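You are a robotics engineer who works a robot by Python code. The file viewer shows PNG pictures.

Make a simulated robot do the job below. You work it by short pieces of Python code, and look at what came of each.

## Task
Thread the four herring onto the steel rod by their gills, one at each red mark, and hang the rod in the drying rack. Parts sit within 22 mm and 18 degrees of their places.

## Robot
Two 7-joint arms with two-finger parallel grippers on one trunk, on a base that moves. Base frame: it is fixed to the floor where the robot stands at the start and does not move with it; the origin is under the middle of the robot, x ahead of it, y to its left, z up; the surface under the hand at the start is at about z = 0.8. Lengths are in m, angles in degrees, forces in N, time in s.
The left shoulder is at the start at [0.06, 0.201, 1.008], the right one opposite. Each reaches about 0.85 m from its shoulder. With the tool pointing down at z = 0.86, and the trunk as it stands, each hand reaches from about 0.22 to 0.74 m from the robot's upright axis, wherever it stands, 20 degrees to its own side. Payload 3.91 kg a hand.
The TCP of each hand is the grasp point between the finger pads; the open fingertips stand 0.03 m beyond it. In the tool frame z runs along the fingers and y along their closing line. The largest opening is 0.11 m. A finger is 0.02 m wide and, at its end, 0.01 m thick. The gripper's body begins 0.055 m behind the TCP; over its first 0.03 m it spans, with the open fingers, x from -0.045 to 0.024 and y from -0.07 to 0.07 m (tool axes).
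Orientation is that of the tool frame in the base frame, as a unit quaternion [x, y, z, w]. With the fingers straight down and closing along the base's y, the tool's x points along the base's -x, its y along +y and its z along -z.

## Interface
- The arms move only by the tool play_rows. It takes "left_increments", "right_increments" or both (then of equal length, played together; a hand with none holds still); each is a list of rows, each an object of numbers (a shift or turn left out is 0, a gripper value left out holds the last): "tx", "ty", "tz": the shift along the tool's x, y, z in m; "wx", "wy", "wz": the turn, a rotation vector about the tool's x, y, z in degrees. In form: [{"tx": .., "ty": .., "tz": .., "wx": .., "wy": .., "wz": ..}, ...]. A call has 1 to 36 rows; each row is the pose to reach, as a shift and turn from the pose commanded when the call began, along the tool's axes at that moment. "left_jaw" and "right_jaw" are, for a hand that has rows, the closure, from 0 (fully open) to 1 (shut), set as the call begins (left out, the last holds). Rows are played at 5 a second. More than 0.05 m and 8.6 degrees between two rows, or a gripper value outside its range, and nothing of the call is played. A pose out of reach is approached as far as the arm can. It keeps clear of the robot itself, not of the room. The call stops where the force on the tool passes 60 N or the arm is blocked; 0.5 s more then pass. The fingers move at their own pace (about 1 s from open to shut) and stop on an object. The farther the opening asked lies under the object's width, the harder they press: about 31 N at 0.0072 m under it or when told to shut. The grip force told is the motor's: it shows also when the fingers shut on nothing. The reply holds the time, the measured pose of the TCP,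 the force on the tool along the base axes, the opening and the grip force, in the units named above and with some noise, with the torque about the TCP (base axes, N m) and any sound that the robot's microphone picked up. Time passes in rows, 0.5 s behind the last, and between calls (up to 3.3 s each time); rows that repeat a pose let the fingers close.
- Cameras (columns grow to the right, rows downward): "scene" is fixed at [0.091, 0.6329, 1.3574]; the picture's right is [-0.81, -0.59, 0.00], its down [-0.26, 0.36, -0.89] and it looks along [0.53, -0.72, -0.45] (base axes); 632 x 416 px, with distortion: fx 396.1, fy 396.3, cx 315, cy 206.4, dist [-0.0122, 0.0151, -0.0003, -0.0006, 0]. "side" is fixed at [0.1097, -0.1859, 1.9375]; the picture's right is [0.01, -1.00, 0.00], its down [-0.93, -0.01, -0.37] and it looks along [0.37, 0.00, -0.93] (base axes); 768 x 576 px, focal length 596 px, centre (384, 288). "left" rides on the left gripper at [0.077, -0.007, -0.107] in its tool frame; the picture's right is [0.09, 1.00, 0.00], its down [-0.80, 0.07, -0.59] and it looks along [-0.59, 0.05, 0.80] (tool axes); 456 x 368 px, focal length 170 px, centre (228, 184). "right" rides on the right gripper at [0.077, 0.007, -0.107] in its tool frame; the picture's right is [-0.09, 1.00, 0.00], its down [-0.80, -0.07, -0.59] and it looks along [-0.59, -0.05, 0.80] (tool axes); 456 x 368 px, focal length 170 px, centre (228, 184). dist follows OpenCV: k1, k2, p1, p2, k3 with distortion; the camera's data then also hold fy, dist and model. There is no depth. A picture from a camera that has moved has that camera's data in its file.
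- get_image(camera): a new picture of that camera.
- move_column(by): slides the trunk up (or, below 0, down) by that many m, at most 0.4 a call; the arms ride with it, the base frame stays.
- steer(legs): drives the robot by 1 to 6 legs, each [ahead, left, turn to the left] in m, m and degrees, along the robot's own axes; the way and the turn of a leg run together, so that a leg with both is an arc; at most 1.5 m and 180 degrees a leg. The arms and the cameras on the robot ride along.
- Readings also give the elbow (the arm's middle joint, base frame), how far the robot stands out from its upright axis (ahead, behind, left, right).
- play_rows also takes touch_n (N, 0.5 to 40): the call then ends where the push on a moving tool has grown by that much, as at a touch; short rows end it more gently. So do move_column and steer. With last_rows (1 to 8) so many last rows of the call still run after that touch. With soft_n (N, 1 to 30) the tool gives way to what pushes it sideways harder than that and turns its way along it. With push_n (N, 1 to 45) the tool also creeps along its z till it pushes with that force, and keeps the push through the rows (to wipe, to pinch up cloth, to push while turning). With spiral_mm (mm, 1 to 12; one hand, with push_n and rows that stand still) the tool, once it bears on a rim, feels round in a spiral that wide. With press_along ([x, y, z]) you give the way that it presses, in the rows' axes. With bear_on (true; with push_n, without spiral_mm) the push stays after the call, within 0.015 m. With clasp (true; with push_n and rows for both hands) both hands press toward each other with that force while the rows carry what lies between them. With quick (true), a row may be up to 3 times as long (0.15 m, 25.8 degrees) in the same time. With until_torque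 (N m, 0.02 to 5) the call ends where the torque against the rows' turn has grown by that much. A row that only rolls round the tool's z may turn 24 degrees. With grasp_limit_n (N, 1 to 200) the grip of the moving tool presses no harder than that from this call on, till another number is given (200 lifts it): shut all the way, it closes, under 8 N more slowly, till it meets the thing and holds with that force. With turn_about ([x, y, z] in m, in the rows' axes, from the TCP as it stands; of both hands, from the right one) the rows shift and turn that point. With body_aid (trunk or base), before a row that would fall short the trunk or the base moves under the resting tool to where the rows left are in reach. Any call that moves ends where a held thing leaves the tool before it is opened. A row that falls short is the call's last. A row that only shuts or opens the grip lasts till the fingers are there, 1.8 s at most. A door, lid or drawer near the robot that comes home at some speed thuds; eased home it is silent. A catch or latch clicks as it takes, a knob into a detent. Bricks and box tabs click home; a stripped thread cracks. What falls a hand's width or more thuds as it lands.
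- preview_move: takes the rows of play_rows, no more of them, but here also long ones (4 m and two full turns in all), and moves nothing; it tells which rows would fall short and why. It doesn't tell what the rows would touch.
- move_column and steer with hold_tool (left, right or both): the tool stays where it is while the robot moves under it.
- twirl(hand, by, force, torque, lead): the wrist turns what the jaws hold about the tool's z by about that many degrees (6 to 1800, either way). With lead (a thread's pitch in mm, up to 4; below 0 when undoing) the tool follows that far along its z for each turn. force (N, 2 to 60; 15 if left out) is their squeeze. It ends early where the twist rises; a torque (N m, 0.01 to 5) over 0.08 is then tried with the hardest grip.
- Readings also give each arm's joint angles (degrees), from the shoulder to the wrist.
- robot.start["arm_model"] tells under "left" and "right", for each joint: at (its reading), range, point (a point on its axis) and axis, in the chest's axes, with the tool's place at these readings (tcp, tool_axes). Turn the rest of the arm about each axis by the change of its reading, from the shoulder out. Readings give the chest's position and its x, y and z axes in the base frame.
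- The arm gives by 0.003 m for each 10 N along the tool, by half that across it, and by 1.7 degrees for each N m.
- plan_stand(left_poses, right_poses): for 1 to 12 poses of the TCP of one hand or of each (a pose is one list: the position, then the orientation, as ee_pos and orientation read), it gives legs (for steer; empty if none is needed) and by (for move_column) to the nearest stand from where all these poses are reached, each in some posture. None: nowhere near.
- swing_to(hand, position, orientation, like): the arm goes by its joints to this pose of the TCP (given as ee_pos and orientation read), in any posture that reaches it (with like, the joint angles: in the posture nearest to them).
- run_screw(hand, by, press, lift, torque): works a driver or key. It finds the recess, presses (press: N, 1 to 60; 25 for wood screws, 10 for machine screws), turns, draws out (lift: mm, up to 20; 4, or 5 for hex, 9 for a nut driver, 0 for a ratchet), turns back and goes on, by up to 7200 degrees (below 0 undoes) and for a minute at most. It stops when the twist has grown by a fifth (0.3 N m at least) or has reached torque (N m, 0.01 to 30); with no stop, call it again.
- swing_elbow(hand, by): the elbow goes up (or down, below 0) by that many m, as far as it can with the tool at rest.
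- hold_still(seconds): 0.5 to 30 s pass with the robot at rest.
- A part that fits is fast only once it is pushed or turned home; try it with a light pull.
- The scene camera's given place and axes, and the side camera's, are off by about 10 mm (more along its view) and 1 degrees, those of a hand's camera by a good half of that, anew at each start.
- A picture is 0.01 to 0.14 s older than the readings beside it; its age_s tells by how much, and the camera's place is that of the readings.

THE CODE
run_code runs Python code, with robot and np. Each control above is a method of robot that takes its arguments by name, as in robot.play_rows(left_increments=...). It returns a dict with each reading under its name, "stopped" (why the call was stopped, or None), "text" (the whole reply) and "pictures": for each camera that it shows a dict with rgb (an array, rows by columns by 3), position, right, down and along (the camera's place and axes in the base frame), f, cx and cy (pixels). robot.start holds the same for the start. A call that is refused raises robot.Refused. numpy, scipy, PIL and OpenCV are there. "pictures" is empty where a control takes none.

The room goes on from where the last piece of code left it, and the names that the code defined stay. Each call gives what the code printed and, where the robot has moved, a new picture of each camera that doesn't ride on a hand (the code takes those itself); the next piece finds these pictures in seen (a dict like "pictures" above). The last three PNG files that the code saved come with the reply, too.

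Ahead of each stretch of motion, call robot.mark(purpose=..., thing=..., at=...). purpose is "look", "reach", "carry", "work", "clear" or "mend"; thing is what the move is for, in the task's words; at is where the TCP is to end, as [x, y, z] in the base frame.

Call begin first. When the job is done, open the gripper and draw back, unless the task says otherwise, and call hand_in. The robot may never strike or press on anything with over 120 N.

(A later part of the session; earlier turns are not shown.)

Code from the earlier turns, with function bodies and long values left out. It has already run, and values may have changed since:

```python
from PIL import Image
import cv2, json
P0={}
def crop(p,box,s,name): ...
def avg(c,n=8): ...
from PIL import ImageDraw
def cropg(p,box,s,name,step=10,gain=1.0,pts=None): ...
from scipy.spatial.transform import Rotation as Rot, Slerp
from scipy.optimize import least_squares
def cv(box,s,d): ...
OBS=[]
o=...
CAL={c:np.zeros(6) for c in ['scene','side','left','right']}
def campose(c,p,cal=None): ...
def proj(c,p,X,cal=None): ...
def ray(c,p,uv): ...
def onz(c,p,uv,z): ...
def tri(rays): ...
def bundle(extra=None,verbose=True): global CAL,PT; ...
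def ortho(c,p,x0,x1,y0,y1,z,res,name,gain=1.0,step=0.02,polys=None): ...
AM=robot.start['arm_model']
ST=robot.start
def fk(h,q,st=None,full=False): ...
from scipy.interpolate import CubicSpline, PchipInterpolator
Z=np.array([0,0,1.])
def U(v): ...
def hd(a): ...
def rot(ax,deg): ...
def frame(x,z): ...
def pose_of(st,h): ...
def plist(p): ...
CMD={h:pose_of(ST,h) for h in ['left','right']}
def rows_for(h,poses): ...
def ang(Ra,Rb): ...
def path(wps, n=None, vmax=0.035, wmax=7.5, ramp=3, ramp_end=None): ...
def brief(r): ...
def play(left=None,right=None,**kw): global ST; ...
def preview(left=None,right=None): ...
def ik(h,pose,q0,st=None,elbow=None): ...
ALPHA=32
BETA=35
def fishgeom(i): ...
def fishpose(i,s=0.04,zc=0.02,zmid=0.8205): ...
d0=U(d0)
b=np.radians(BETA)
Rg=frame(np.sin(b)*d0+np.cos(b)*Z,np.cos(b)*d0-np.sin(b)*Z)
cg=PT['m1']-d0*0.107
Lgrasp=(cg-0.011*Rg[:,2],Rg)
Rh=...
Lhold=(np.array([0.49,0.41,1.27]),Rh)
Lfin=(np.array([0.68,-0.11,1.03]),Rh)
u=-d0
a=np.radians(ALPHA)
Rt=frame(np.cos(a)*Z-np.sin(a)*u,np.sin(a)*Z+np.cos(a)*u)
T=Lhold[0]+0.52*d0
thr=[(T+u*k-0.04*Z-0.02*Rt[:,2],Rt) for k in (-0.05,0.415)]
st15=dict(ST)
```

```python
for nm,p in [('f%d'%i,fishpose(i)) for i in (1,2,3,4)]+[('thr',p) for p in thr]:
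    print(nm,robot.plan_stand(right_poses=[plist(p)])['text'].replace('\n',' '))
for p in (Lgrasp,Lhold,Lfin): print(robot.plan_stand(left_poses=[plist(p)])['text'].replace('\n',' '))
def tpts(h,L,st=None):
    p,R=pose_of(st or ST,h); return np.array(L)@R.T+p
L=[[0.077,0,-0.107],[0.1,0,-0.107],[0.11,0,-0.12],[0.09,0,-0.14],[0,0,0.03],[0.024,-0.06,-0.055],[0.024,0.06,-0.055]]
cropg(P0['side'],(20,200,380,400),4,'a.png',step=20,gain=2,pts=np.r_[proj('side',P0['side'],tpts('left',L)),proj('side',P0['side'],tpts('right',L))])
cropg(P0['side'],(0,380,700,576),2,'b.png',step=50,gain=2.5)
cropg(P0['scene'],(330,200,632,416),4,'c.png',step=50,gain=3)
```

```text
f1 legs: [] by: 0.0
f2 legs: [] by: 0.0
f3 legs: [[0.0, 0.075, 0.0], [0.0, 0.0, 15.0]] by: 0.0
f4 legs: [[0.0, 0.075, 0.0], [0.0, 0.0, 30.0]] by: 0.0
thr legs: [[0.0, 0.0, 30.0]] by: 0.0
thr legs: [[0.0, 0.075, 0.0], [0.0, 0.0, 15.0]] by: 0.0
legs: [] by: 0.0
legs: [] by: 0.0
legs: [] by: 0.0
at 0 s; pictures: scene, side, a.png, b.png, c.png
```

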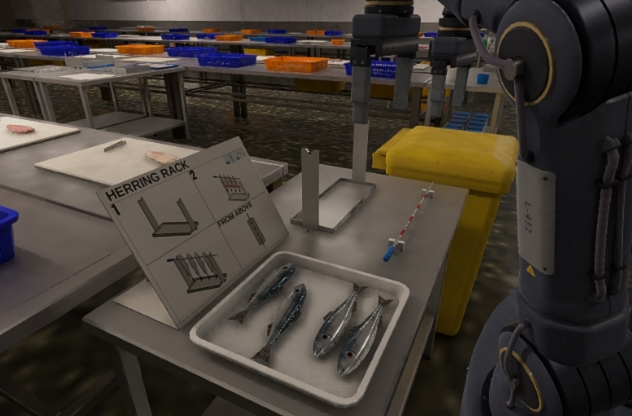

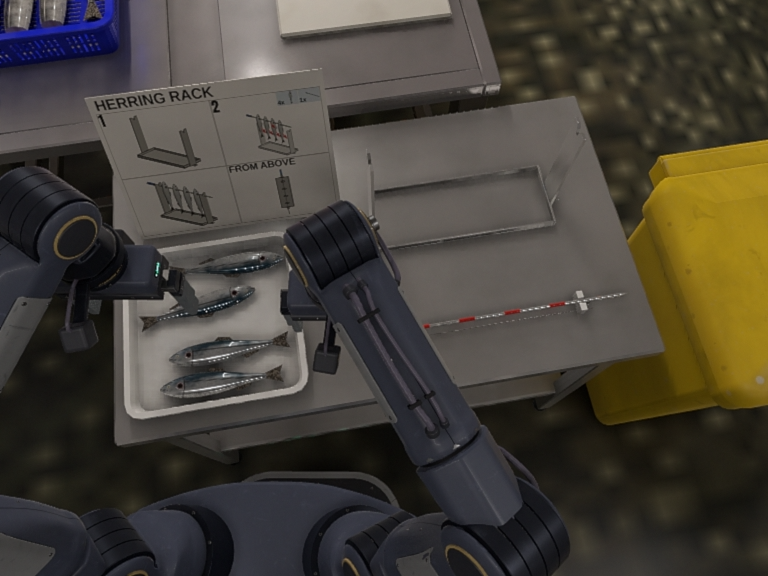

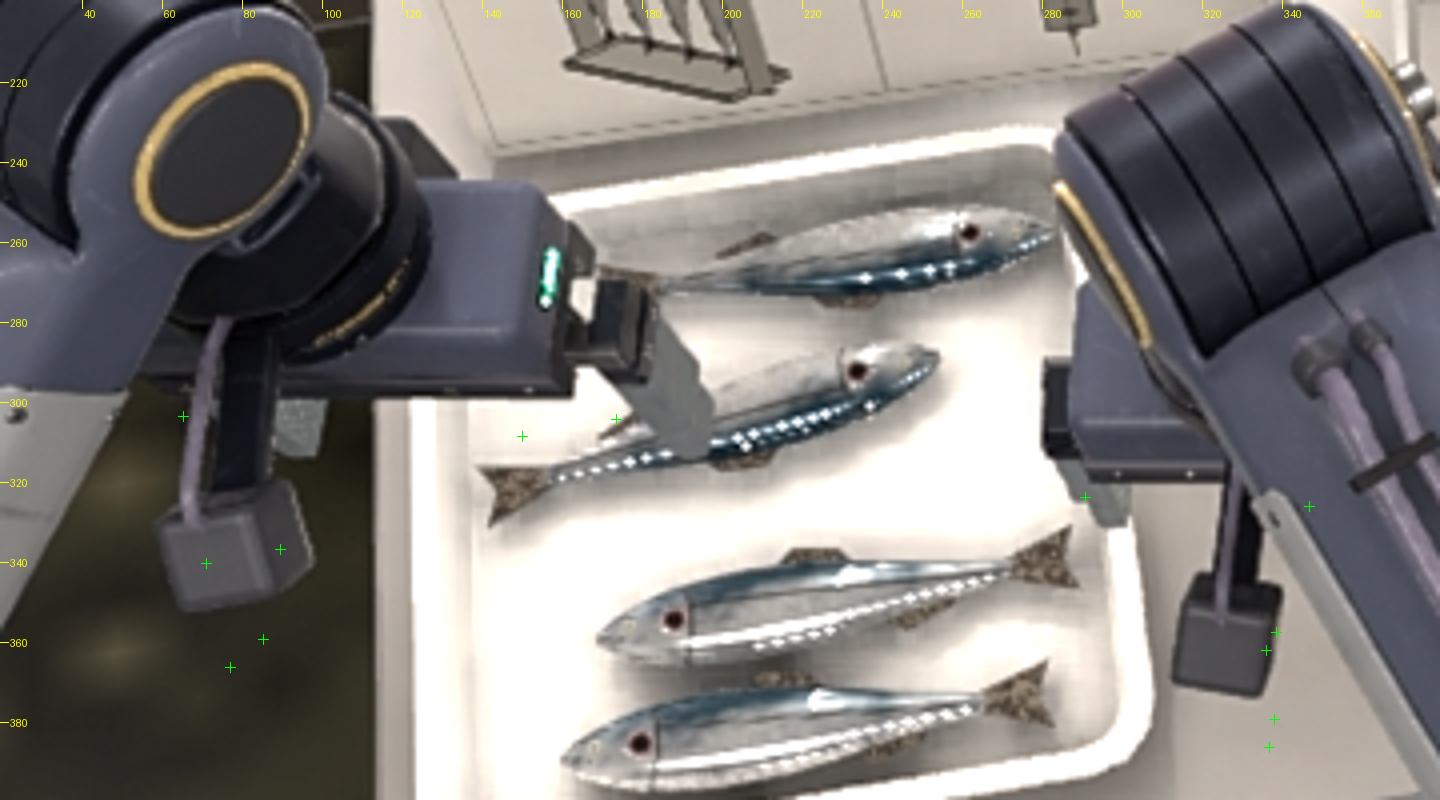

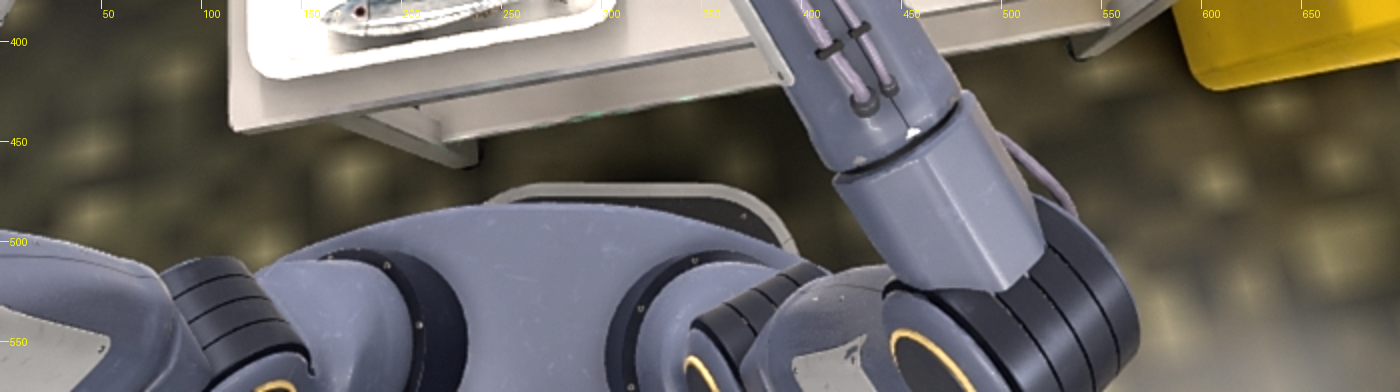

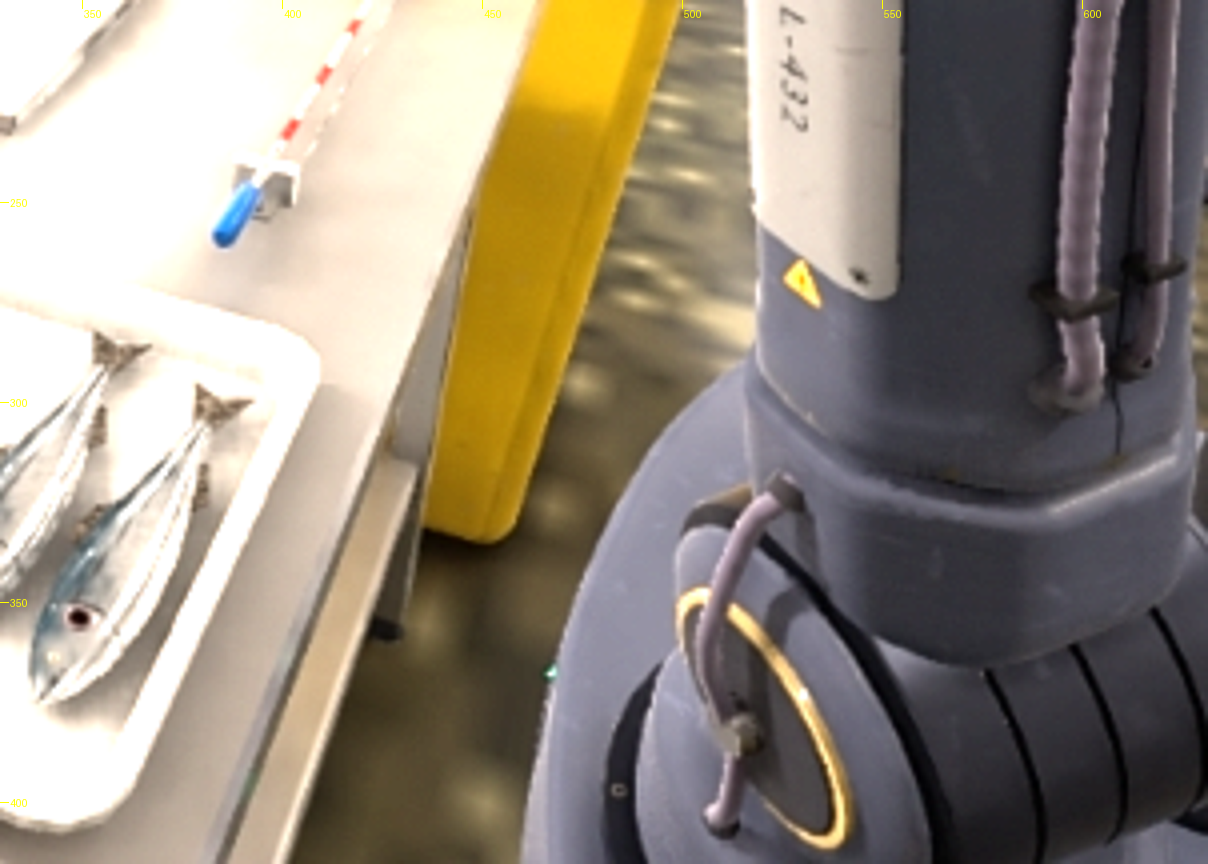

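```python
ST0=robot.start
FIX=[] # (cam,pic,X,uv,sigma)
for c,h,L,uv in [('side','left',[0.01,-0.065,0.03],(197,313.7)),('side','left',[0.01,0.055,0.03],(100,314.2)),('side','right',[0.01,0.055,0.03],(302,331.7)),
   ('scene','left',[0,-0.055,0.03],(400,108.7)),('scene','right',[0,-0.055,0.03],(456.8,106.4)),('scene','left',[0,0.065,0.03],(359.3,123.8)),('scene','right',[0,0.065,0.03],(435,117.2))]:
    FIX.append((c,P0[c],tpts(h,[L],ST0)[0],np.array(uv),1.0))
def extra(cal,X):
    r=[]
    for c,p,P,uv,s in FIX: r+=list((proj(c,p,P,cal)[0]-uv)/s)
    r+=[(X['g1'][2]-X['g4'][2])/0.001,(X['g2'][2]-X['g3'][2])/0.001]
    return r
bundle(extra)
print(np.round(extra(CAL,PT),1))
robot.mark(purpose='reach',thing='steel rod and herring (stand square to the table)',at=[0.314,0.254,1.252])
r=robot.steer(legs=[[0.0,0.06,15]]); ST=r
CMD={h:pose_of(ST,h) for h in CMD}
print(r['text'])
```

```text
rms 0.6692816006911865
scene [0.1818 1.7273 7.1158] [ 0.7475 -0.3607 -0.5838]
side [ 2.9852 -0.0067 15.4534] [-0.2438  0.3684  0.2452]
left [ 2.1263 -1.2882  4.3516] [-0.0299  0.2318 -0.231 ]
right [-4.7081 -1.4384  9.8854] [-0.4613 -0.5518  0.2117]
TNL [0.246  0.3005 0.7984] [0.2, 0.2]
TNR [ 0.4288 -0.74    0.7983] [0.4, 0.1, 0.3]
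g1 [0.3452 0.1857 0.8247] [0.2, 0.0, 0.1, 0.3]
g2 [0.4045 0.1775 0.8245] [0.1, 0.0, 0.1, 0.2]
g3 [0.5304 0.1032 0.8242] [0.2, 0.1, 0.1]
g4 [0.6052 0.0537 0.8243] [0.2, 0.2, 0.1, 0.1]
he [ 0.4375 -0.1203  0.8218] [0.4, 0.2, 0.1]
hs [ 0.4468 -0.1798  0.8261] [0.4, 0.2, 0.2]
m1 [ 0.4623 -0.2648  0.8246] [0.0, 0.1, 0.2]
m2 [ 0.478  -0.3531  0.8252] [0.1, 0.2, 0.1, 0.1]
m3 [ 0.4936 -0.4421  0.825 ] [0.2, 0.2, 0.1, 0.3]
m4 [ 0.5097 -0.5315  0.8246] [0.2, 0.1, 0.0]
n1 [0.3385 0.2254 0.8146] [0.4, 0.2, 0.0, 0.0]
n2 [0.396  0.2168 0.8135] [0.0, 0.0, 0.4, 0.2]
n3 [0.5432 0.0651 0.8137] [0.1, 0.4, 0.2]
n4 [0.607  0.0108 0.8242] [0.2, 0.1]
pLf [ 0.7214 -0.1604  1.036 ] [0.4, 1.7]
rFR [ 0.8366 -0.5265  0.8093] [0.2, 0.4]
rNR [ 0.6998 -0.5488  0.8134] [0.3, 0.2, 0.6]
t1a [ 0.3561 -0.0039  0.8151] [0.5, 0.1, 0.4, 0.1]
t1b [0.3884 0.0008 0.8155] [0.2, 0.1, 0.3, 0.1]
t2a [ 0.4231 -0.0116  0.8149] [0.2, 0.0, 0.3, 0.4]
t2b [ 0.4557 -0.0055  0.8142] [0.1, 0.3, 0.3, 0.4]
t3a [0.4523 0.2769 0.813 ] [0.3, 0.5, 0.1, 0.3]
t3b [0.4848 0.2875 0.8112] [0.0, 0.1, 0.2, 0.1]
t4a [0.5597 0.2377 0.8119] [0.3, 0.2, 0.2]
t4b [0.5928 0.2433 0.8101] [0.2, 0.2, 0.1]
tip [ 0.5348 -0.6723  0.8221] [1.1, 0.2, 0.6]
[ 0.3  1.   0.4 -0.2 -0.1  0.4 -0.6  0.2 -0.4  0.   0.2 -0.  -0.9 -0.1  0.3  0.3]
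clock: 1.4
left_ee_pos: [0.3137, 0.2558, 1.2515]
left_orientation: [-0.129, 0.992, 0.0, -0.001]
left_contact_force: [-0.4, -0.1, 0.3]
left_wrist_torque: [0.01, 0.0, 0.06]
left_opening: 0.11
left_gripper_force: 0.0
left_joint angles: [-38.9, 13.8, 0.0, 64.7, -16.8, 113.4, 33.7]
left_elbow: [0.0412, 0.348, 1.3325]
right_ee_pos: [0.3666, 0.0143, 1.2179]
right_orientation: [-0.131, 0.991, 0.001, -0.001]
right_contact_force: [0.7, 0.5, -1.2]
right_wrist_torque: [0.01, 0.04, -0.02]
right_opening: 0.1099
right_gripper_force: 0.1
right_joint angles: [-25.2, 7.1, 10.9, 76.8, -18.3, 107.6, 32.4]
right_elbow: [0.1623, -0.2047, 1.3271]
trunk travel left (down, up): [-0.452, 0.138]
robot x, y, heading: [-0.0079, 0.0582, 15.1]
stands out: [0.415, 0.287, 0.345, 0.38]
chest position: [-0.0065, 0.0592, 1.0082]
chest axes: [[0.966, 0.2586, -0.0011], [-0.2586, 0.966, 0.0006], [0.0013, -0.0003, 1.0]]
at 1 s; pictures: scene, side
```

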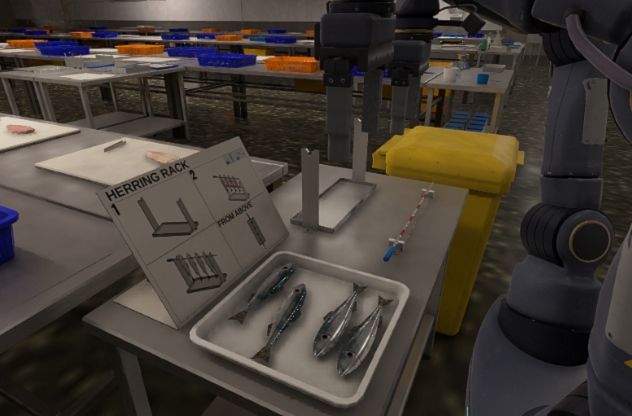

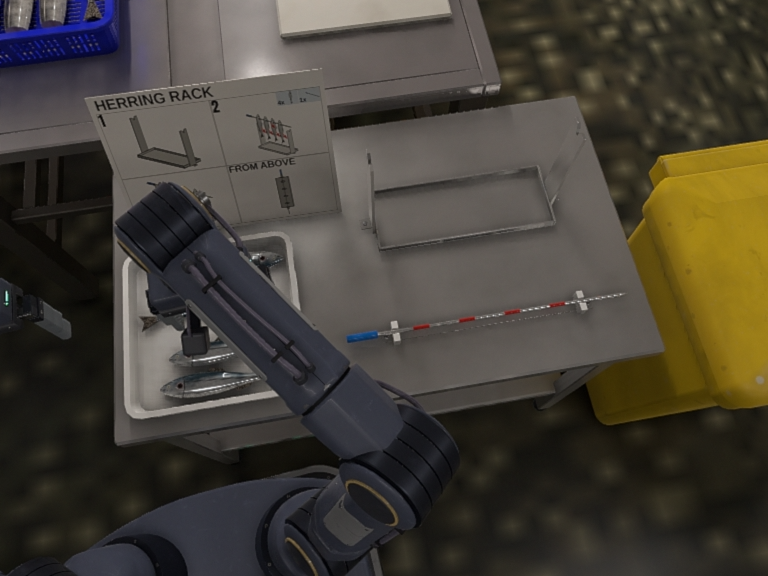

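```python
def avg(c,n=8):
    ps=[robot.get_image(camera=c)['pictures'][c] for i in range(n)]
    p=dict(ps[-1]); p['rgb']=np.clip(np.mean([q['rgb'] for q in ps],axis=0)+.5,0,255).astype(np.uint8)
    for k in ['position','right','down','along']: p[k]=np.mean([q[k] for q in ps],axis=0)
    p['sd']=np.std([q['position'] for q in ps],axis=0)
    return p
P1={c:avg(c) for c in P0}; ST1=ST
print(P1['left']['sd'])
def blob(c,p,X,kind,rad):
    uv=proj(c,p,X)[0]; t,R=campose(c,p); r=max(3,rad*p['f']/((X-t)@R[:,2]))
    a=p['rgb'].astype(float); H,W=a.shape[:2]
    if not(r<uv[0]<W-r and r<uv[1]<H-r) or (X-t)@R[:,2]<0: return None
    yy,xx=np.mgrid[:H,:W]+.5
    for it in range(3):
        m=(xx-uv[0])**2+(yy-uv[1])**2<r*r
        if kind=='red': w=(a[...,0]-a[...,1])*m; 
        elif kind=='blue': w=(a[...,2]-a[...,0])*m
        else: w=(np.percentile(a[...,1][m],80)-a[...,1])*m
        if w.max()<35: return None
        w=np.clip(w-0.5*w.max(),0,0.3*w.max()); uv=np.array([(w*xx).sum(),(w*yy).sum()])/w.sum()
    return uv
def auto(c,p,names):
    o={}
    for k in names:
        uv=blob(c,p,PT[k],'red' if k[0]=='m' else 'dark',0.024 if k[0]=='m' else 0.009)
        if uv is not None: o[k]=tuple(uv); print(c,k,(uv-proj(c,p,PT[k])[0]).round(1),end='; ')
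    print(); return o
NM=['g1','g2','g3','g4','m1','m2','m3','m4']
A1={c:auto(c,P1[c],NM) for c in P1}
cropg(P1['left'],(0,0,300,240),4,'a.png',step=20,pts=list(A1['left'].values()))
cropg(P1['right'],(0,20,360,260),4,'b.png',step=20,pts=list(A1['right'].values()))
def multi(items,name):
    ims=[]
    for it in items:
        cropg(it[0],it[1],it[2],'_t.bmp',**(it[3] if len(it)>3 else {})); ims.append(Image.open('_t.bmp').copy())
    W=1500; x=y=0; hh=0; pos=[]
    for im in ims:
        if x+im.width>W: x=0;y+=hh+4;hh=0
        pos.append((x,y)); x+=im.width+4; hh=max(hh,im.height)
    out=Image.new('RGB',(max(p[0]+im.width for p,im in zip(pos,ims)),y+hh))
    for p,im in zip(pos,ims): out.paste(im,p)
    out.save(name); print(pos)
multi([(P1['scene'],(295,138,325,168),16,dict(gain=1.8,step=5)),(P1['scene'],(345,110,375,140),16,dict(gain=1.8,step=5)),(P1['side'],(355,148,385,178),16,dict(gain=1.8,step=5)),(P1['side'],(565,113,595,143),16,dict(gain=1.8,step=5)),(P1['side'],(340,310,440,358),10,dict(gain=1.6))],'c.png')
```

```text
[0. 0. 0.]
scene g1 [-0.2 -0.2]; scene g2 [-0.1 -0.2]; scene g3 [0.1 0.3]; scene g4 [0.5 1.7]; scene m1 [-0.2 -0.1]; scene m2 [-0.1  0. ]; scene m3 [-0.4  0.1]; scene m4 [-0.2  0. ]; 
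side g1 [-0.1  0.3]; side g2 [-0.2 -0.1]; side g4 [-0.   0.2]; side m1 [-0.1 -0.1]; side m2 [-0.1  0.1]; side m3 [-0.1 -0.1]; side m4 [-0.1 -0.1]; 
left g1 [-0.4  0.1]; left g2 [0.1 0.2]; left g3 [ 0.6 -0.6]; left m1 [0.4 0.4]; 
right g1 [-0.1  0.3]; right g2 [-0.1  0.2]; right g3 [-0.8 -0.5]; right g4 [ 0.5 -2.7]; right m1 [-0.7  0.3]; right m2 [-1.   0.3]; right m3 [-1.1  0.3]; right m4 [-1.6  0.4]; 
[(0, 0), (484, 0), (968, 0), (0, 484), (484, 484)]
at 1 s; pictures: a.png, b.png, c.png
```

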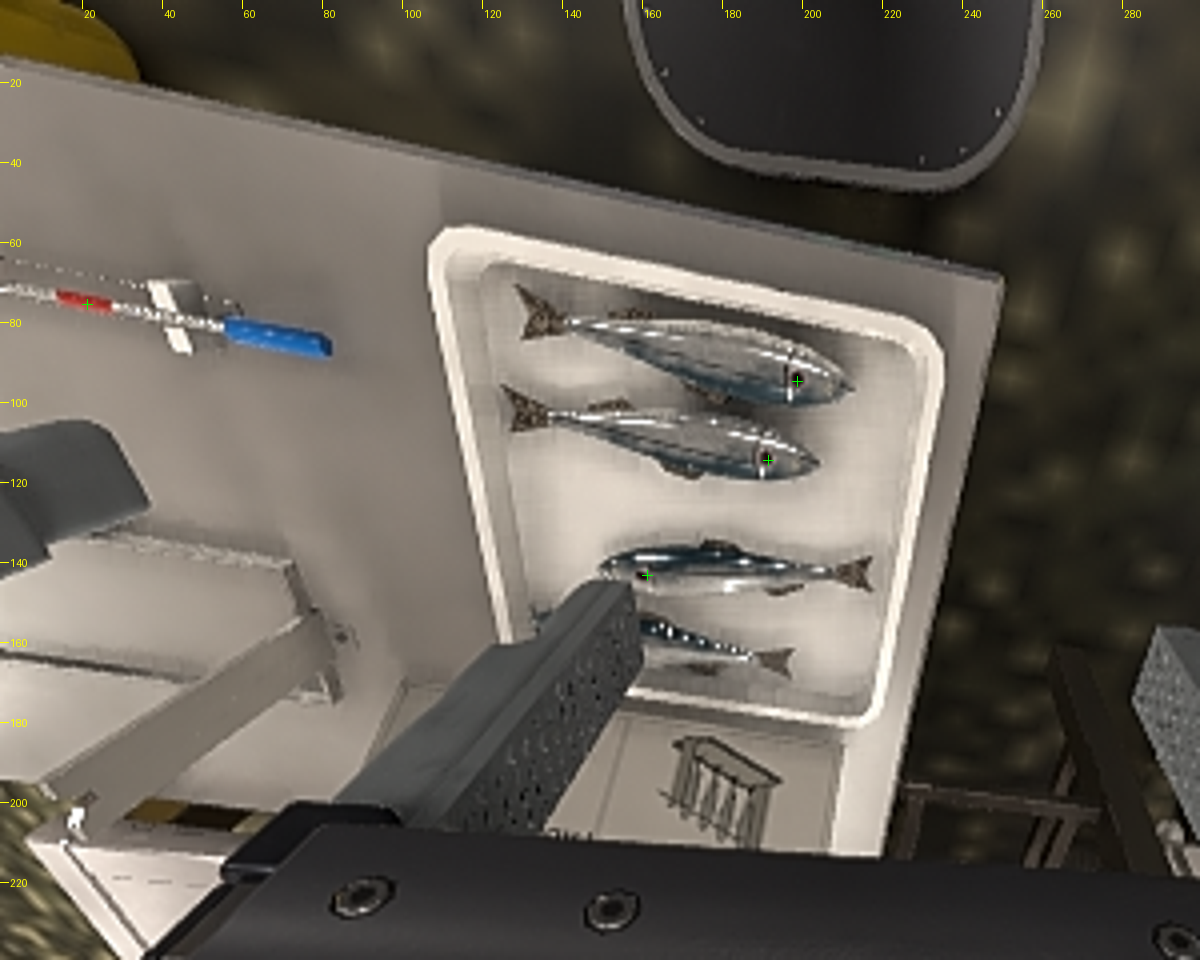

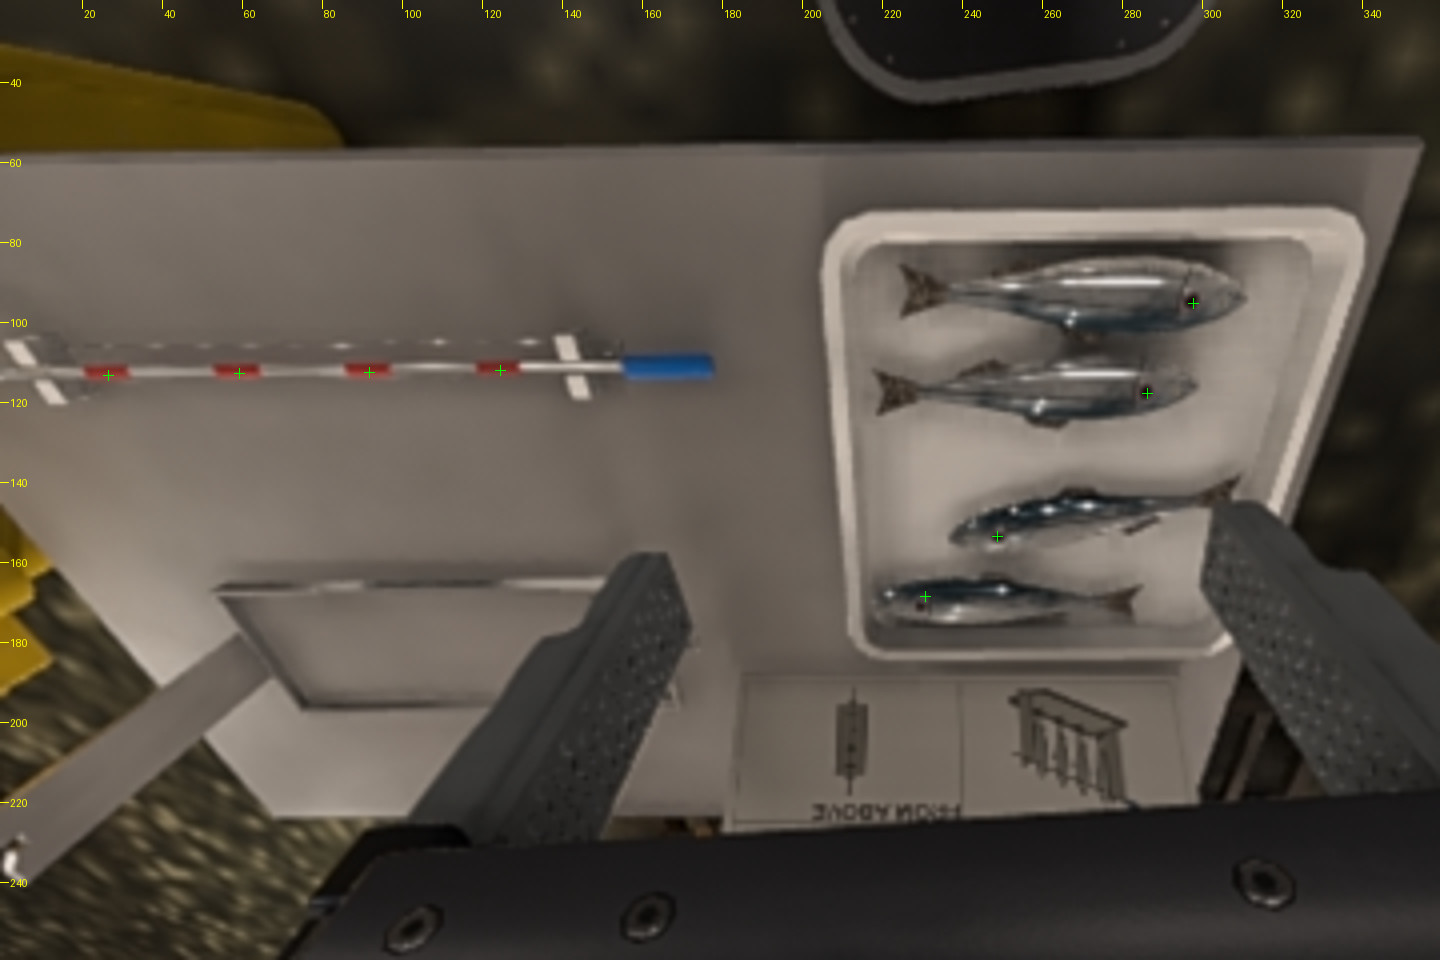

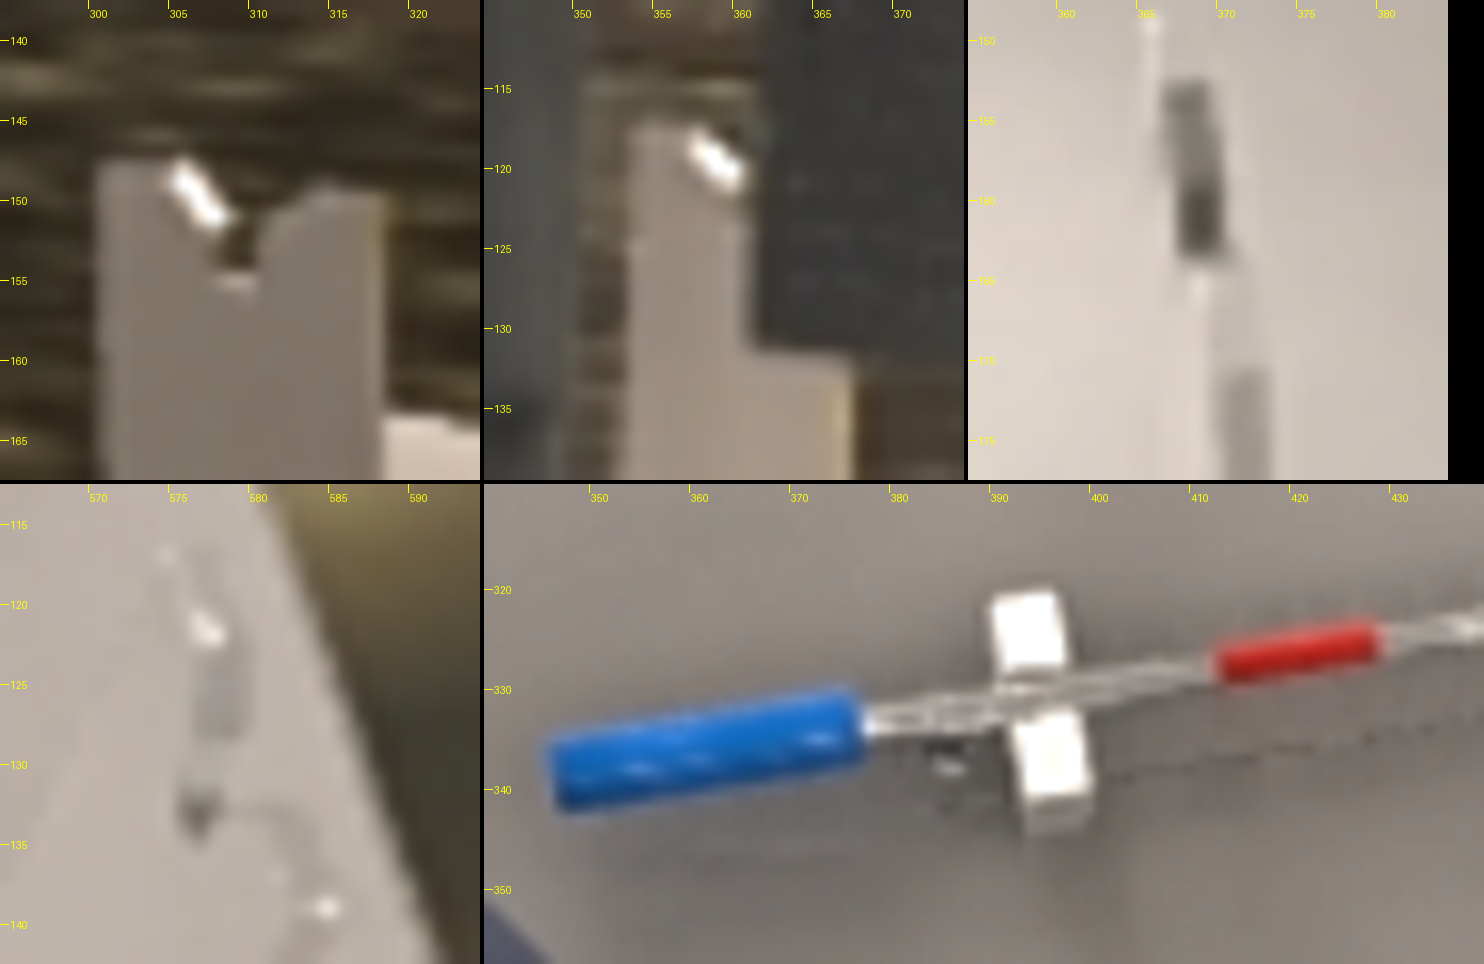

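```python
o={k:A1['left'][k] for k in ['g1','g2','m1']}
o.update(cv((0,0),4,dict(TNL=(1005,279),n1=(855,389),n2=(820,463),t1a=(513,284),t1b=(514,339),t2a=(501,384),t2b=(510,432),t3a=(872,556),t3b=(872,593),t4a=(794,647),t4b=(793,678),hs=(227,327))))
OBS.append(('left',P1['left'],o))
o={k:A1['right'][k] for k in ['g1','g2','m1','m2','m3','m4']}
o.update(cv((0,20),4,dict(TNL=(1424,146),n1=(1248,297),n2=(1198,384),t1a=(899,263),t1b=(902,319),t2a=(874,369),t2b=(878,416),t3a=(1240,476),t4a=(1143,584),t4b=(1134,618),hs=(623,367),g4=(921,606),rNR=(218,590),rFR=(303,709))))
OBS.append(('right',P1['right'],o))
OBS.append(('side',P1['side'],dict(m1=A1['side']['m1'],hs=(340+37.8,310+24),he=(340+6.6,310+29.5),vL=(368.6,153),vR=(578,121.2))))
OBS.append(('scene',P1['scene'],dict(vL=(306,147.8),vR=(358.2,118))))
bundle(extra)
d0=PT['m4']-PT['hs']; d0[2]=0; d0=U(d0); b=np.radians(BETA); print(d0,[ (k,round((PT[k]-PT['m1'])@d0,4)) for k in ['he','hs','m2','m3','m4','tip']])
Rg=frame(np.sin(b)*d0+np.cos(b)*Z,np.cos(b)*d0-np.sin(b)*Z)
cg=PT['m1']-d0*0.107
Lgrasp=(cg-0.011*Rg[:,2],Rg)
Lpre=(Lgrasp[0]-0.03*Rg[:,2]+0.035*Z,Rg)
mid=lambda A,B,t: Slerp([0,1],Rot.from_matrix([A,B]))(t).as_matrix()
pl=path([CMD['left'],(np.array([0.41,0.10,1.03]),mid(CMD['left'][1],Rg,0.6)),Lpre])
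Rwait=(np.array([0.40,-0.19,1.13]),frame(hd(-130),-Z))
pr=path([CMD['right'],Rwait],n=13); pr+= [pr[-1]]*(len(pl)-len(pr))
print(len(pl),Lgrasp[0],Lpre[0])
r=preview(pl+[Lgrasp],pr+[pr[-1]]); print(r.keys())
```

```text
rms 0.7631143969353766
scene [1.1995 0.7534 9.2332] [ 0.7451 -0.4411 -0.4178]
side [ 5.1115  1.3758 18.486 ] [-0.149   0.1559  0.2927]
left [2.5387 0.3116 4.2   ] [ 0.0225  0.3091 -0.193 ]
right [-5.1827 -3.4757 10.1018] [-0.7317 -0.2974  0.3227]
TNL [0.2458 0.3025 0.7979] [0.2, 0.6, 1.3, 0.2]
TNR [ 0.4296 -0.7354  0.7978] [0.4, 0.1, 0.3]
g1 [0.3458 0.1865 0.8271] [0.3, 0.2, 0.1, 0.3, 0.1, 0.1]
g2 [0.4048 0.1785 0.827 ] [0.1, 0.1, 0.1, 0.2, 0.3, 0.0]
g3 [0.5303 0.1043 0.8268] [0.2, 0.2, 0.1]
g4 [0.6047 0.055  0.8269] [0.2, 0.2, 0.1, 0.1, 0.0]
he [ 0.4376 -0.1185  0.8234] [0.4, 0.2, 0.2, 0.2]
hs [ 0.4474 -0.1781  0.8269] [0.5, 0.3, 0.2, 0.5, 0.2, 0.1]
m1 [ 0.4628 -0.2623  0.826 ] [0.3, 0.1, 0.1, 0.3, 0.2, 0.0]
m2 [ 0.4781 -0.3502  0.827 ] [0.1, 0.2, 0.2, 0.2, 0.2]
m3 [ 0.4936 -0.4386  0.8268] [0.3, 0.1, 0.2, 0.4, 0.2]
m4 [ 0.5096 -0.5277  0.8261] [0.0, 0.2, 0.1, 0.4]
n1 [0.339  0.2261 0.8171] [0.3, 0.3, 0.1, 0.1, 0.2, 0.3]
n2 [0.3963 0.2174 0.8162] [0.2, 0.1, 0.5, 0.2, 0.3, 0.2]
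n3 [0.5432 0.0665 0.816 ] [0.1, 0.4, 0.2]
n4 [0.6062 0.0122 0.8274] [0.2, 0.1]
pLf [ 0.7203 -0.1589  1.0373] [0.4, 1.7]
rFR [ 0.8339 -0.5223  0.8124] [0.3, 0.4, 0.3]
rNR [ 0.6987 -0.5447  0.8147] [0.1, 0.4, 0.6, 0.6]
t1a [ 0.3568 -0.0026  0.817 ] [0.5, 0.1, 0.3, 0.0, 0.3, 0.0]
t1b [0.3888 0.0023 0.8178] [0.2, 0.2, 0.3, 0.2, 1.5, 0.8]
t2a [ 0.4234 -0.01    0.8169] [0.2, 0.1, 0.4, 0.4, 0.1, 0.1]
t2b [ 0.4556 -0.0038  0.8164] [0.2, 0.2, 0.3, 0.4, 0.3, 0.4]
t3a [0.4527 0.2773 0.816 ] [0.5, 0.3, 0.2, 0.5, 0.2, 0.8]
t3b [0.4846 0.2879 0.8145] [0.0, 0.1, 0.1, 0.0, 0.2]
t4a [0.5588 0.2385 0.8153] [0.3, 0.3, 0.1, 0.3, 0.1]
t4b [0.5921 0.2441 0.8137] [0.2, 0.1, 0.0, 0.4, 0.5]
tip [ 0.5346 -0.6677  0.823 ] [1.4, 0.2, 0.6]
vL [ 0.7111 -0.1616  1.0396] [0.2, 0.3]
vR [ 0.779  -0.5334  1.04  ] [0.1, 0.3]
[ 0.1753 -0.9845  0.    ] [('he', np.float64(-0.1459)), ('hs', np.float64(-0.0856)), ('m2', np.float64(0.0893)), ('m3', np.float64(0.179)), ('m4', np.float64(0.2696)), ('tip', np.float64(0.4118))]
20 [ 0.4424 -0.148   0.8323] [ 0.4381 -0.1239  0.8845]
every row is in reach
dict_keys(['stopped', 'text', 'every row is in reach', 'pictures'])
at 1 s; pictures: scene, side
```

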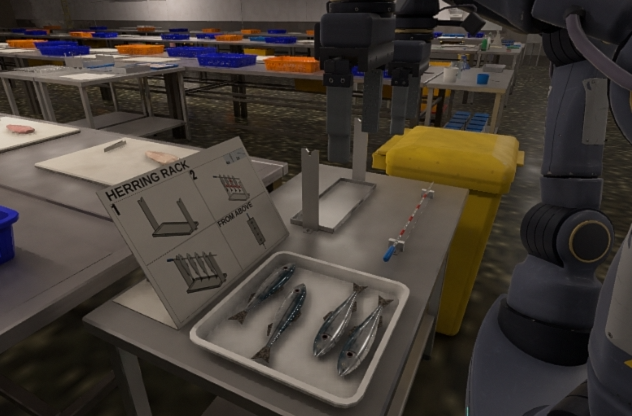

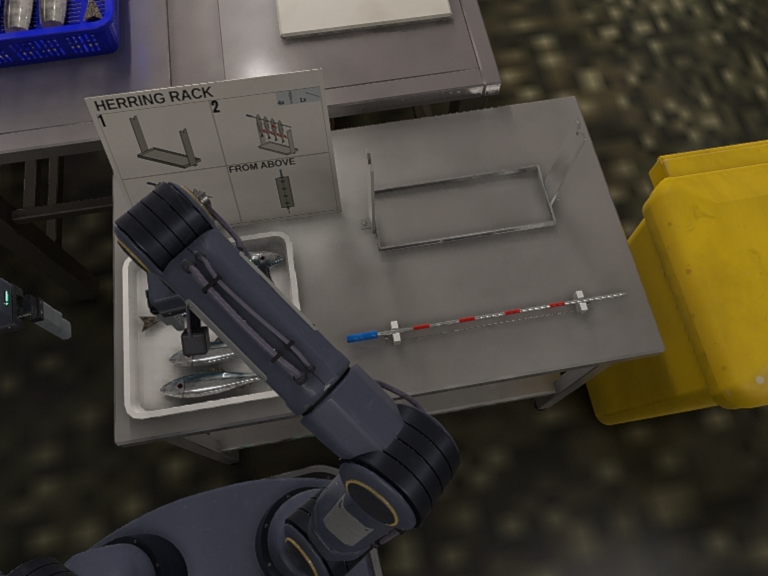

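```python
Rwait=(np.array([0.35,-0.19,1.14]),frame(hd(-130),-Z))
pr=path([CMD['right'],Rwait],n=13); pr+= [pr[-1]]*(len(pl)-len(pr))
robot.mark(purpose='reach',thing='steel rod',at=list(map(float,Lgrasp[0])))
play(pl,pr,left_jaw=0.6)
P2={c:avg(c,4) for c in P0}; ST2=ST
hp=[PT['he'],PT['hs'],cg,PT['m1']]
cropg(P2['left'],(0,0,456,260),3,'a.png',step=20,pts=proj('left',P2['left'],np.array(hp)))
cropg(P2['right'],(0,0,456,260),3,'b.png',step=20,pts=proj('right',P2['right'],np.array(hp)))
```

```text
t 6.5 stopped None
left [ 0.4394 -0.1229  0.8875] err mm [1.2863 0.9504 2.9916] deg [ 0.34  0.05 -0.05] F [-0.5, -0.6, -0.8] T [-0.02, -0.03, -0.03] open 0.0443 0.0 q [-31.6, 63.5, 15.7, 87.8, 55.1, 19.3, 71.4] elbow [0.2738, 0.243, 1.204]
right [ 0.3466 -0.1883  1.142 ] err mm [-3.4  1.7  2. ] deg [-0.26 -0.25 -0.35] F [-0.5, 0.8, -0.1] T [-0.01, 0.02, 0.05] open 0.1099 0.0 q [-12.8, -16.1, -9.8, 98.8, -23.3, 97.5, -34.3] elbow [0.0528, -0.2689, 1.3075]
["left joints allow a turn about the tool's z of: [340.0, -110.0]", "right joints allow a turn about the tool's z of: [220.0, -160.0]"] [-0.0066, 0.0587, 1.0079]
at 7 s; pictures: scene, side, a.png, b.png
```

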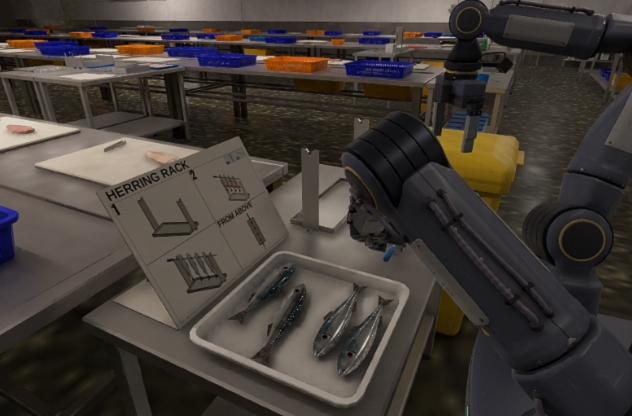

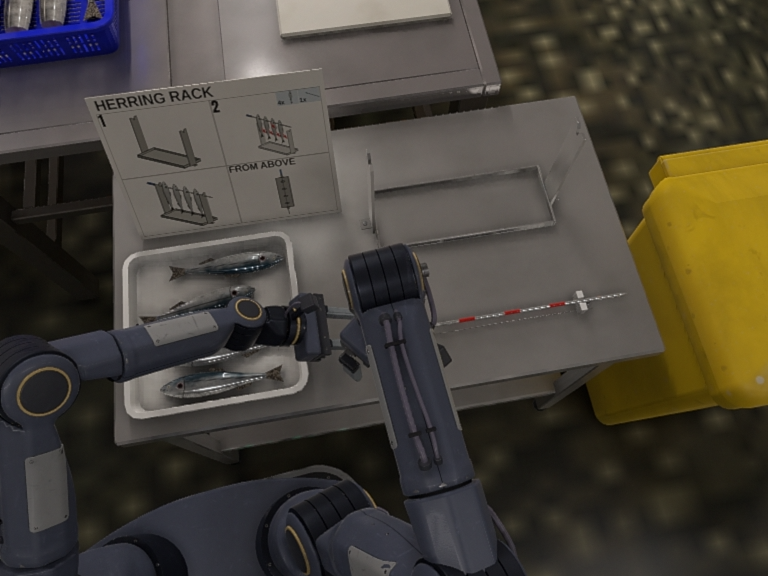

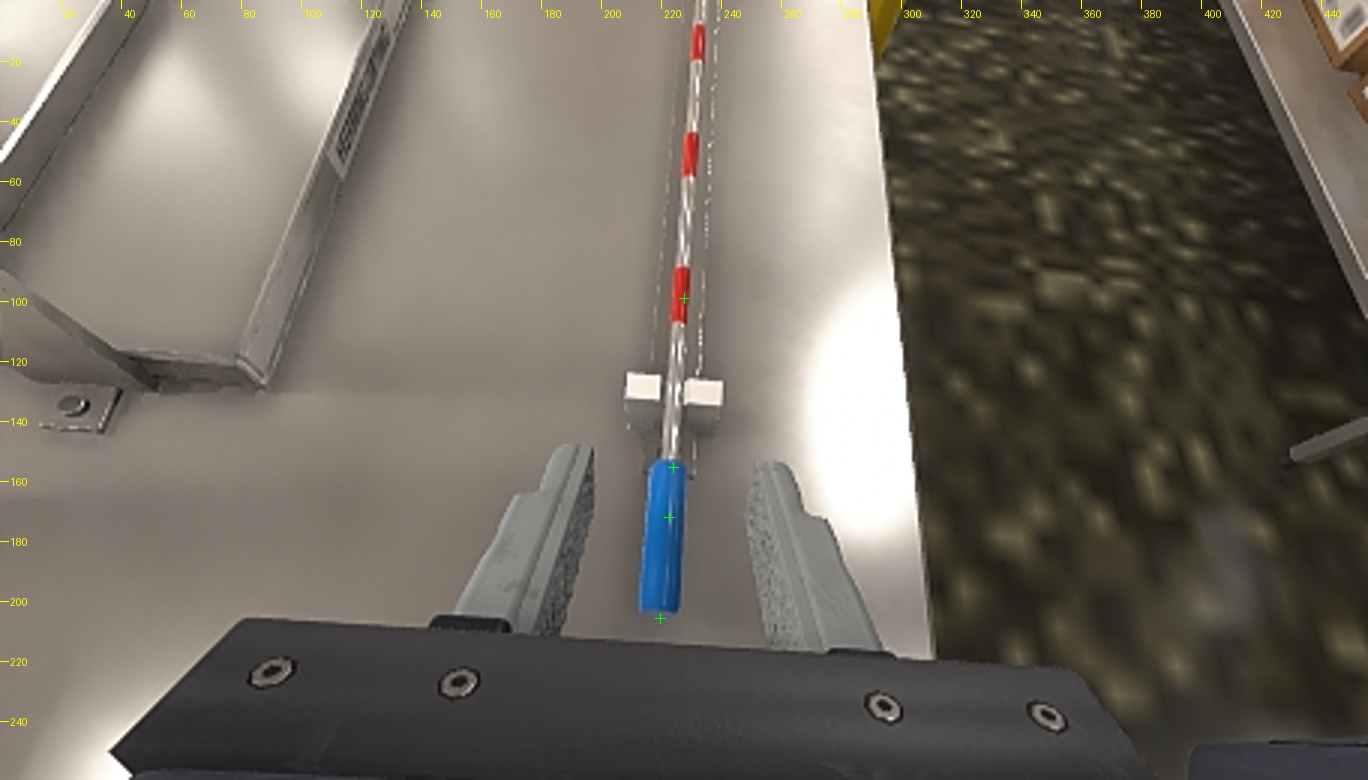

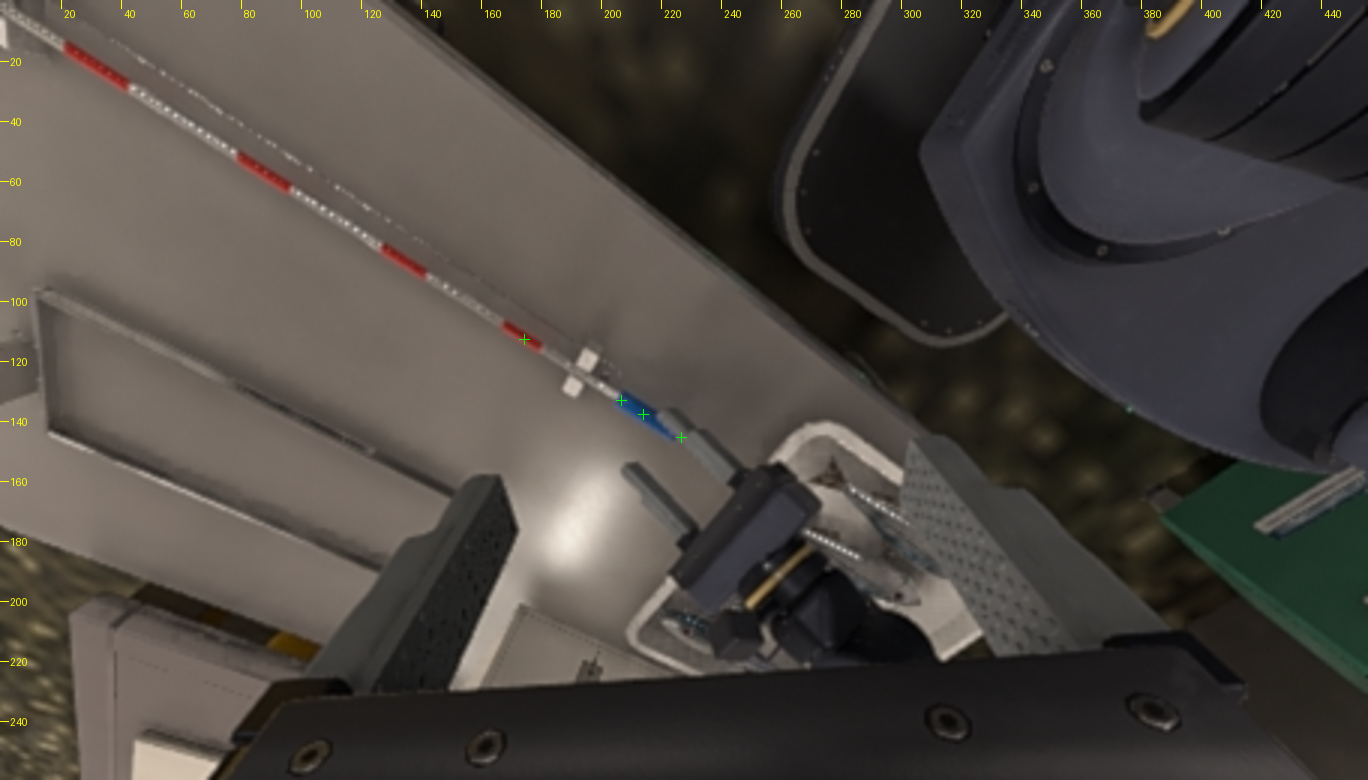

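```python
o=cv((0,0),3,dict(m1=(680.5,294),m2=(690.5,154),m3=(698.5,41),hs=(668,466),he=(660,603)))
OBS.append(('left',P2['left'],o))
o=cv((0,0),3,dict(m1=(523.5,335.5),m2=(404.5,261),m3=(264.5,173),m4=(97,67),hs=(619,396),rNR=(35,291),rFR=(48,433)))
OBS.append(('right',P2['right'],o))
for c,p,o in OBS:
    if c=='scene': o.pop('he',None)
def proj(c,p,X,cal=None):
    t,R=campose(c,p,cal); X=np.atleast_2d(X); fs=1+(cal or CAL)[c][6]
    q=(X-t)@R; x=q[:,0]/q[:,2]; y=q[:,1]/q[:,2]
    if 'dist' in p:
        k1,k2,p1,p2,k3=p['dist']; r2=x*x+y*y; k=1+k1*r2+k2*r2*r2
        x,y=x*k+2*p1*x*y+p2*(r2+2*x*x), y*k+p1*(r2+2*y*y)+2*p2*x*y
    return np.c_[p['cx']+p['f']*fs*x,p['cy']+p.get('fy',p['f'])*fs*y]
def campose(c,p,cal=None):
    d=(cal or CAL)[c]
    if '_R' not in p:
        R=np.array([p['right'],p['down'],p['along']]).T
        Uu,_,Vt=np.linalg.svd(R); p['_R']=Uu@Vt
    R=p['_R']
    return np.array(p['position'])+R@d[:3], R@Rot.from_rotvec(d[3:6]).as_matrix()
def ray(c,p,uv):
    t,R=campose(c,p); fs=1+CAL[c][6]
    if 'dist' in p:
        K=np.array([[p['f']*fs,0,p['cx']],[0,p['fy']*fs,p['cy']],[0,0,1]])
        x,y=cv2.undistortPoints(np.array([[uv]],float),K,np.array(p['dist']))[0,0]
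    else: x,y=(uv[0]-p['cx'])/p['f']/fs,(uv[1]-p['cy'])/p['f']/fs
    d=R@np.array([x,y,1]); return t,d/np.linalg.norm(d)
CAL={c:np.r_[CAL[c][:6],0] for c in CAL}
def bundle(extra=None,verbose=True):
    global CAL,PT
    cams=list(CAL)
    names=sorted({k for _,_,o in OBS for k in o if sum(k in o2 for _,_,o2 in OBS)>1})
    X0=np.array([tri([ray(c,p,o[k]) for c,p,o in OBS if k in o]) for k in names])
    def res(x):
        cal={c:x[7*i:7*i+7] for i,c in enumerate(cams)}; X=dict(zip(names,x[28:].reshape(-1,3))); r=[]
        for c,p,o in OBS:
            ks=[k for k in o if k in X]
            if ks: r+=list(((proj(c,p,np.array([X[k] for k in ks]),cal)-np.array([o[k] for k in ks]))/0.35).ravel())
        for c in cams:
            h=c in('left','right')
            r+=list(cal[c][:3]/(0.0035 if h else np.array([.007,.007,.012])))+list(cal[c][3:6]/np.radians(0.4 if h else 0.7))+[cal[c][6]/0.006]
        r+=[(X['TNL'][2]-X['TNR'][2])/0.001,(X['m1'][2]-X['m4'][2])/0.0005]
        if extra: r+=list(extra(cal,X))
        return np.array(r)
    s=least_squares(res,np.r_[np.concatenate([CAL[c] for c in cams]),X0.ravel()],loss='soft_l1',f_scale=1.5,x_scale=0.01,max_nfev=25)
    CAL={c:s.x[7*i:7*i+7] for i,c in enumerate(cams)}; PT=dict(zip(names,s.x[28:].reshape(-1,3)))
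    print('rms',np.sqrt(np.mean(s.fun**2)))
    for c in cams: print(c,CAL[c][:3]*1000,np.degrees(CAL[c][3:6]),CAL[c][6].round(4))
    for k in (names if verbose is True else verbose or []): print(k,PT[k],[round(float(np.linalg.norm(proj(c,p,PT[k])[0]-o[k])),1) for c,p,o in OBS if k in o])
bundle(extra,['TNL','TNR','he','hs','m1','m2','m3','m4','tip','g1','g2','g3','g4','n1','vL','vR'])
# tool pose from the picture's camera data
MOUNT={}
for h in ['left','right']:
    for P,S in ((P0,ST0),(P1,ST1),(P2,ST2)):
        p,R=pose_of(S,h); campose(h,P[h]); print(h,R.T@(P[h]['position']-p),np.degrees(Rot.from_matrix(R.T@P[h]['_R']).as_rotvec()))
```

```text
rms 0.8059206962874812
scene [0.5057 1.647  6.4396] [ 0.8425 -0.4695 -0.2412] 0.0023
side [ 5.7624  4.2001 11.0007] [0.087  0.2078 0.3293] 0.0044
left [2.6225 0.5649 0.5516] [-0.1357  0.2093 -0.1662] 0.0083
right [-6.7161 -3.295   9.2385] [-0.9063 -0.309   0.3722] 0.0019
TNL [0.2477 0.3027 0.7962] [0.2, 0.5, 1.2, 0.1]
TNR [ 0.4316 -0.7393  0.7961] [0.4, 0.1, 0.2]
he [ 0.4385 -0.1211  0.8268] [1.5, 0.1, 0.5, 0.8]
hs [ 0.4496 -0.1795  0.8248] [0.6, 0.2, 0.4, 0.3, 0.5, 0.2, 1.2, 0.2]
m1 [ 0.4646 -0.2639  0.8251] [0.2, 0.2, 0.2, 0.2, 0.3, 0.1, 0.1, 0.5]
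m2 [ 0.4803 -0.3525  0.8255] [0.1, 0.2, 0.2, 0.3, 0.2, 0.0, 0.1]
m3 [ 0.496  -0.4414  0.8255] [0.3, 0.1, 0.3, 0.5, 0.1, 0.1, 0.1]
m4 [ 0.5119 -0.5307  0.8252] [0.0, 0.2, 0.2, 0.3, 0.1]
tip [ 0.5372 -0.6715  0.8212] [1.2, 0.3, 0.6]
g1 [0.3479 0.1863 0.8256] [0.3, 0.2, 0.1, 0.3, 0.1, 0.1]
g2 [0.4072 0.1782 0.8256] [0.1, 0.1, 0.1, 0.2, 0.4, 0.0]
g3 [0.5331 0.1036 0.8256] [0.1, 0.1, 0.1]
g4 [0.6079 0.054  0.8258] [0.2, 0.2, 0.1, 0.1, 0.1]
n1 [0.3412 0.2261 0.8153] [0.4, 0.3, 0.1, 0.0, 0.3, 0.2]
vL [ 0.7136 -0.1632  1.04  ] [0.2, 0.2]
vR [ 0.782  -0.537   1.0401] [0.2, 0.4]
left [ 0.0775 -0.0056 -0.107 ] [-29.52   -27.0375  81.8468]
left [ 0.0771 -0.0065 -0.1063] [-29.4211 -26.9817  81.7911]
left [ 0.0779 -0.0051 -0.1063] [-29.272  -27.002   81.7495]
right [ 0.0764  0.0068 -0.1069] [-27.5593 -30.1841  91.6482]
right [ 0.0777  0.0071 -0.1076] [-27.4392 -30.3037  91.5548]
right [ 0.0774  0.005  -0.1079] [-27.5513 -30.0502  91.4794]
at 7 s; pictures: none, as the robot has not moved
```

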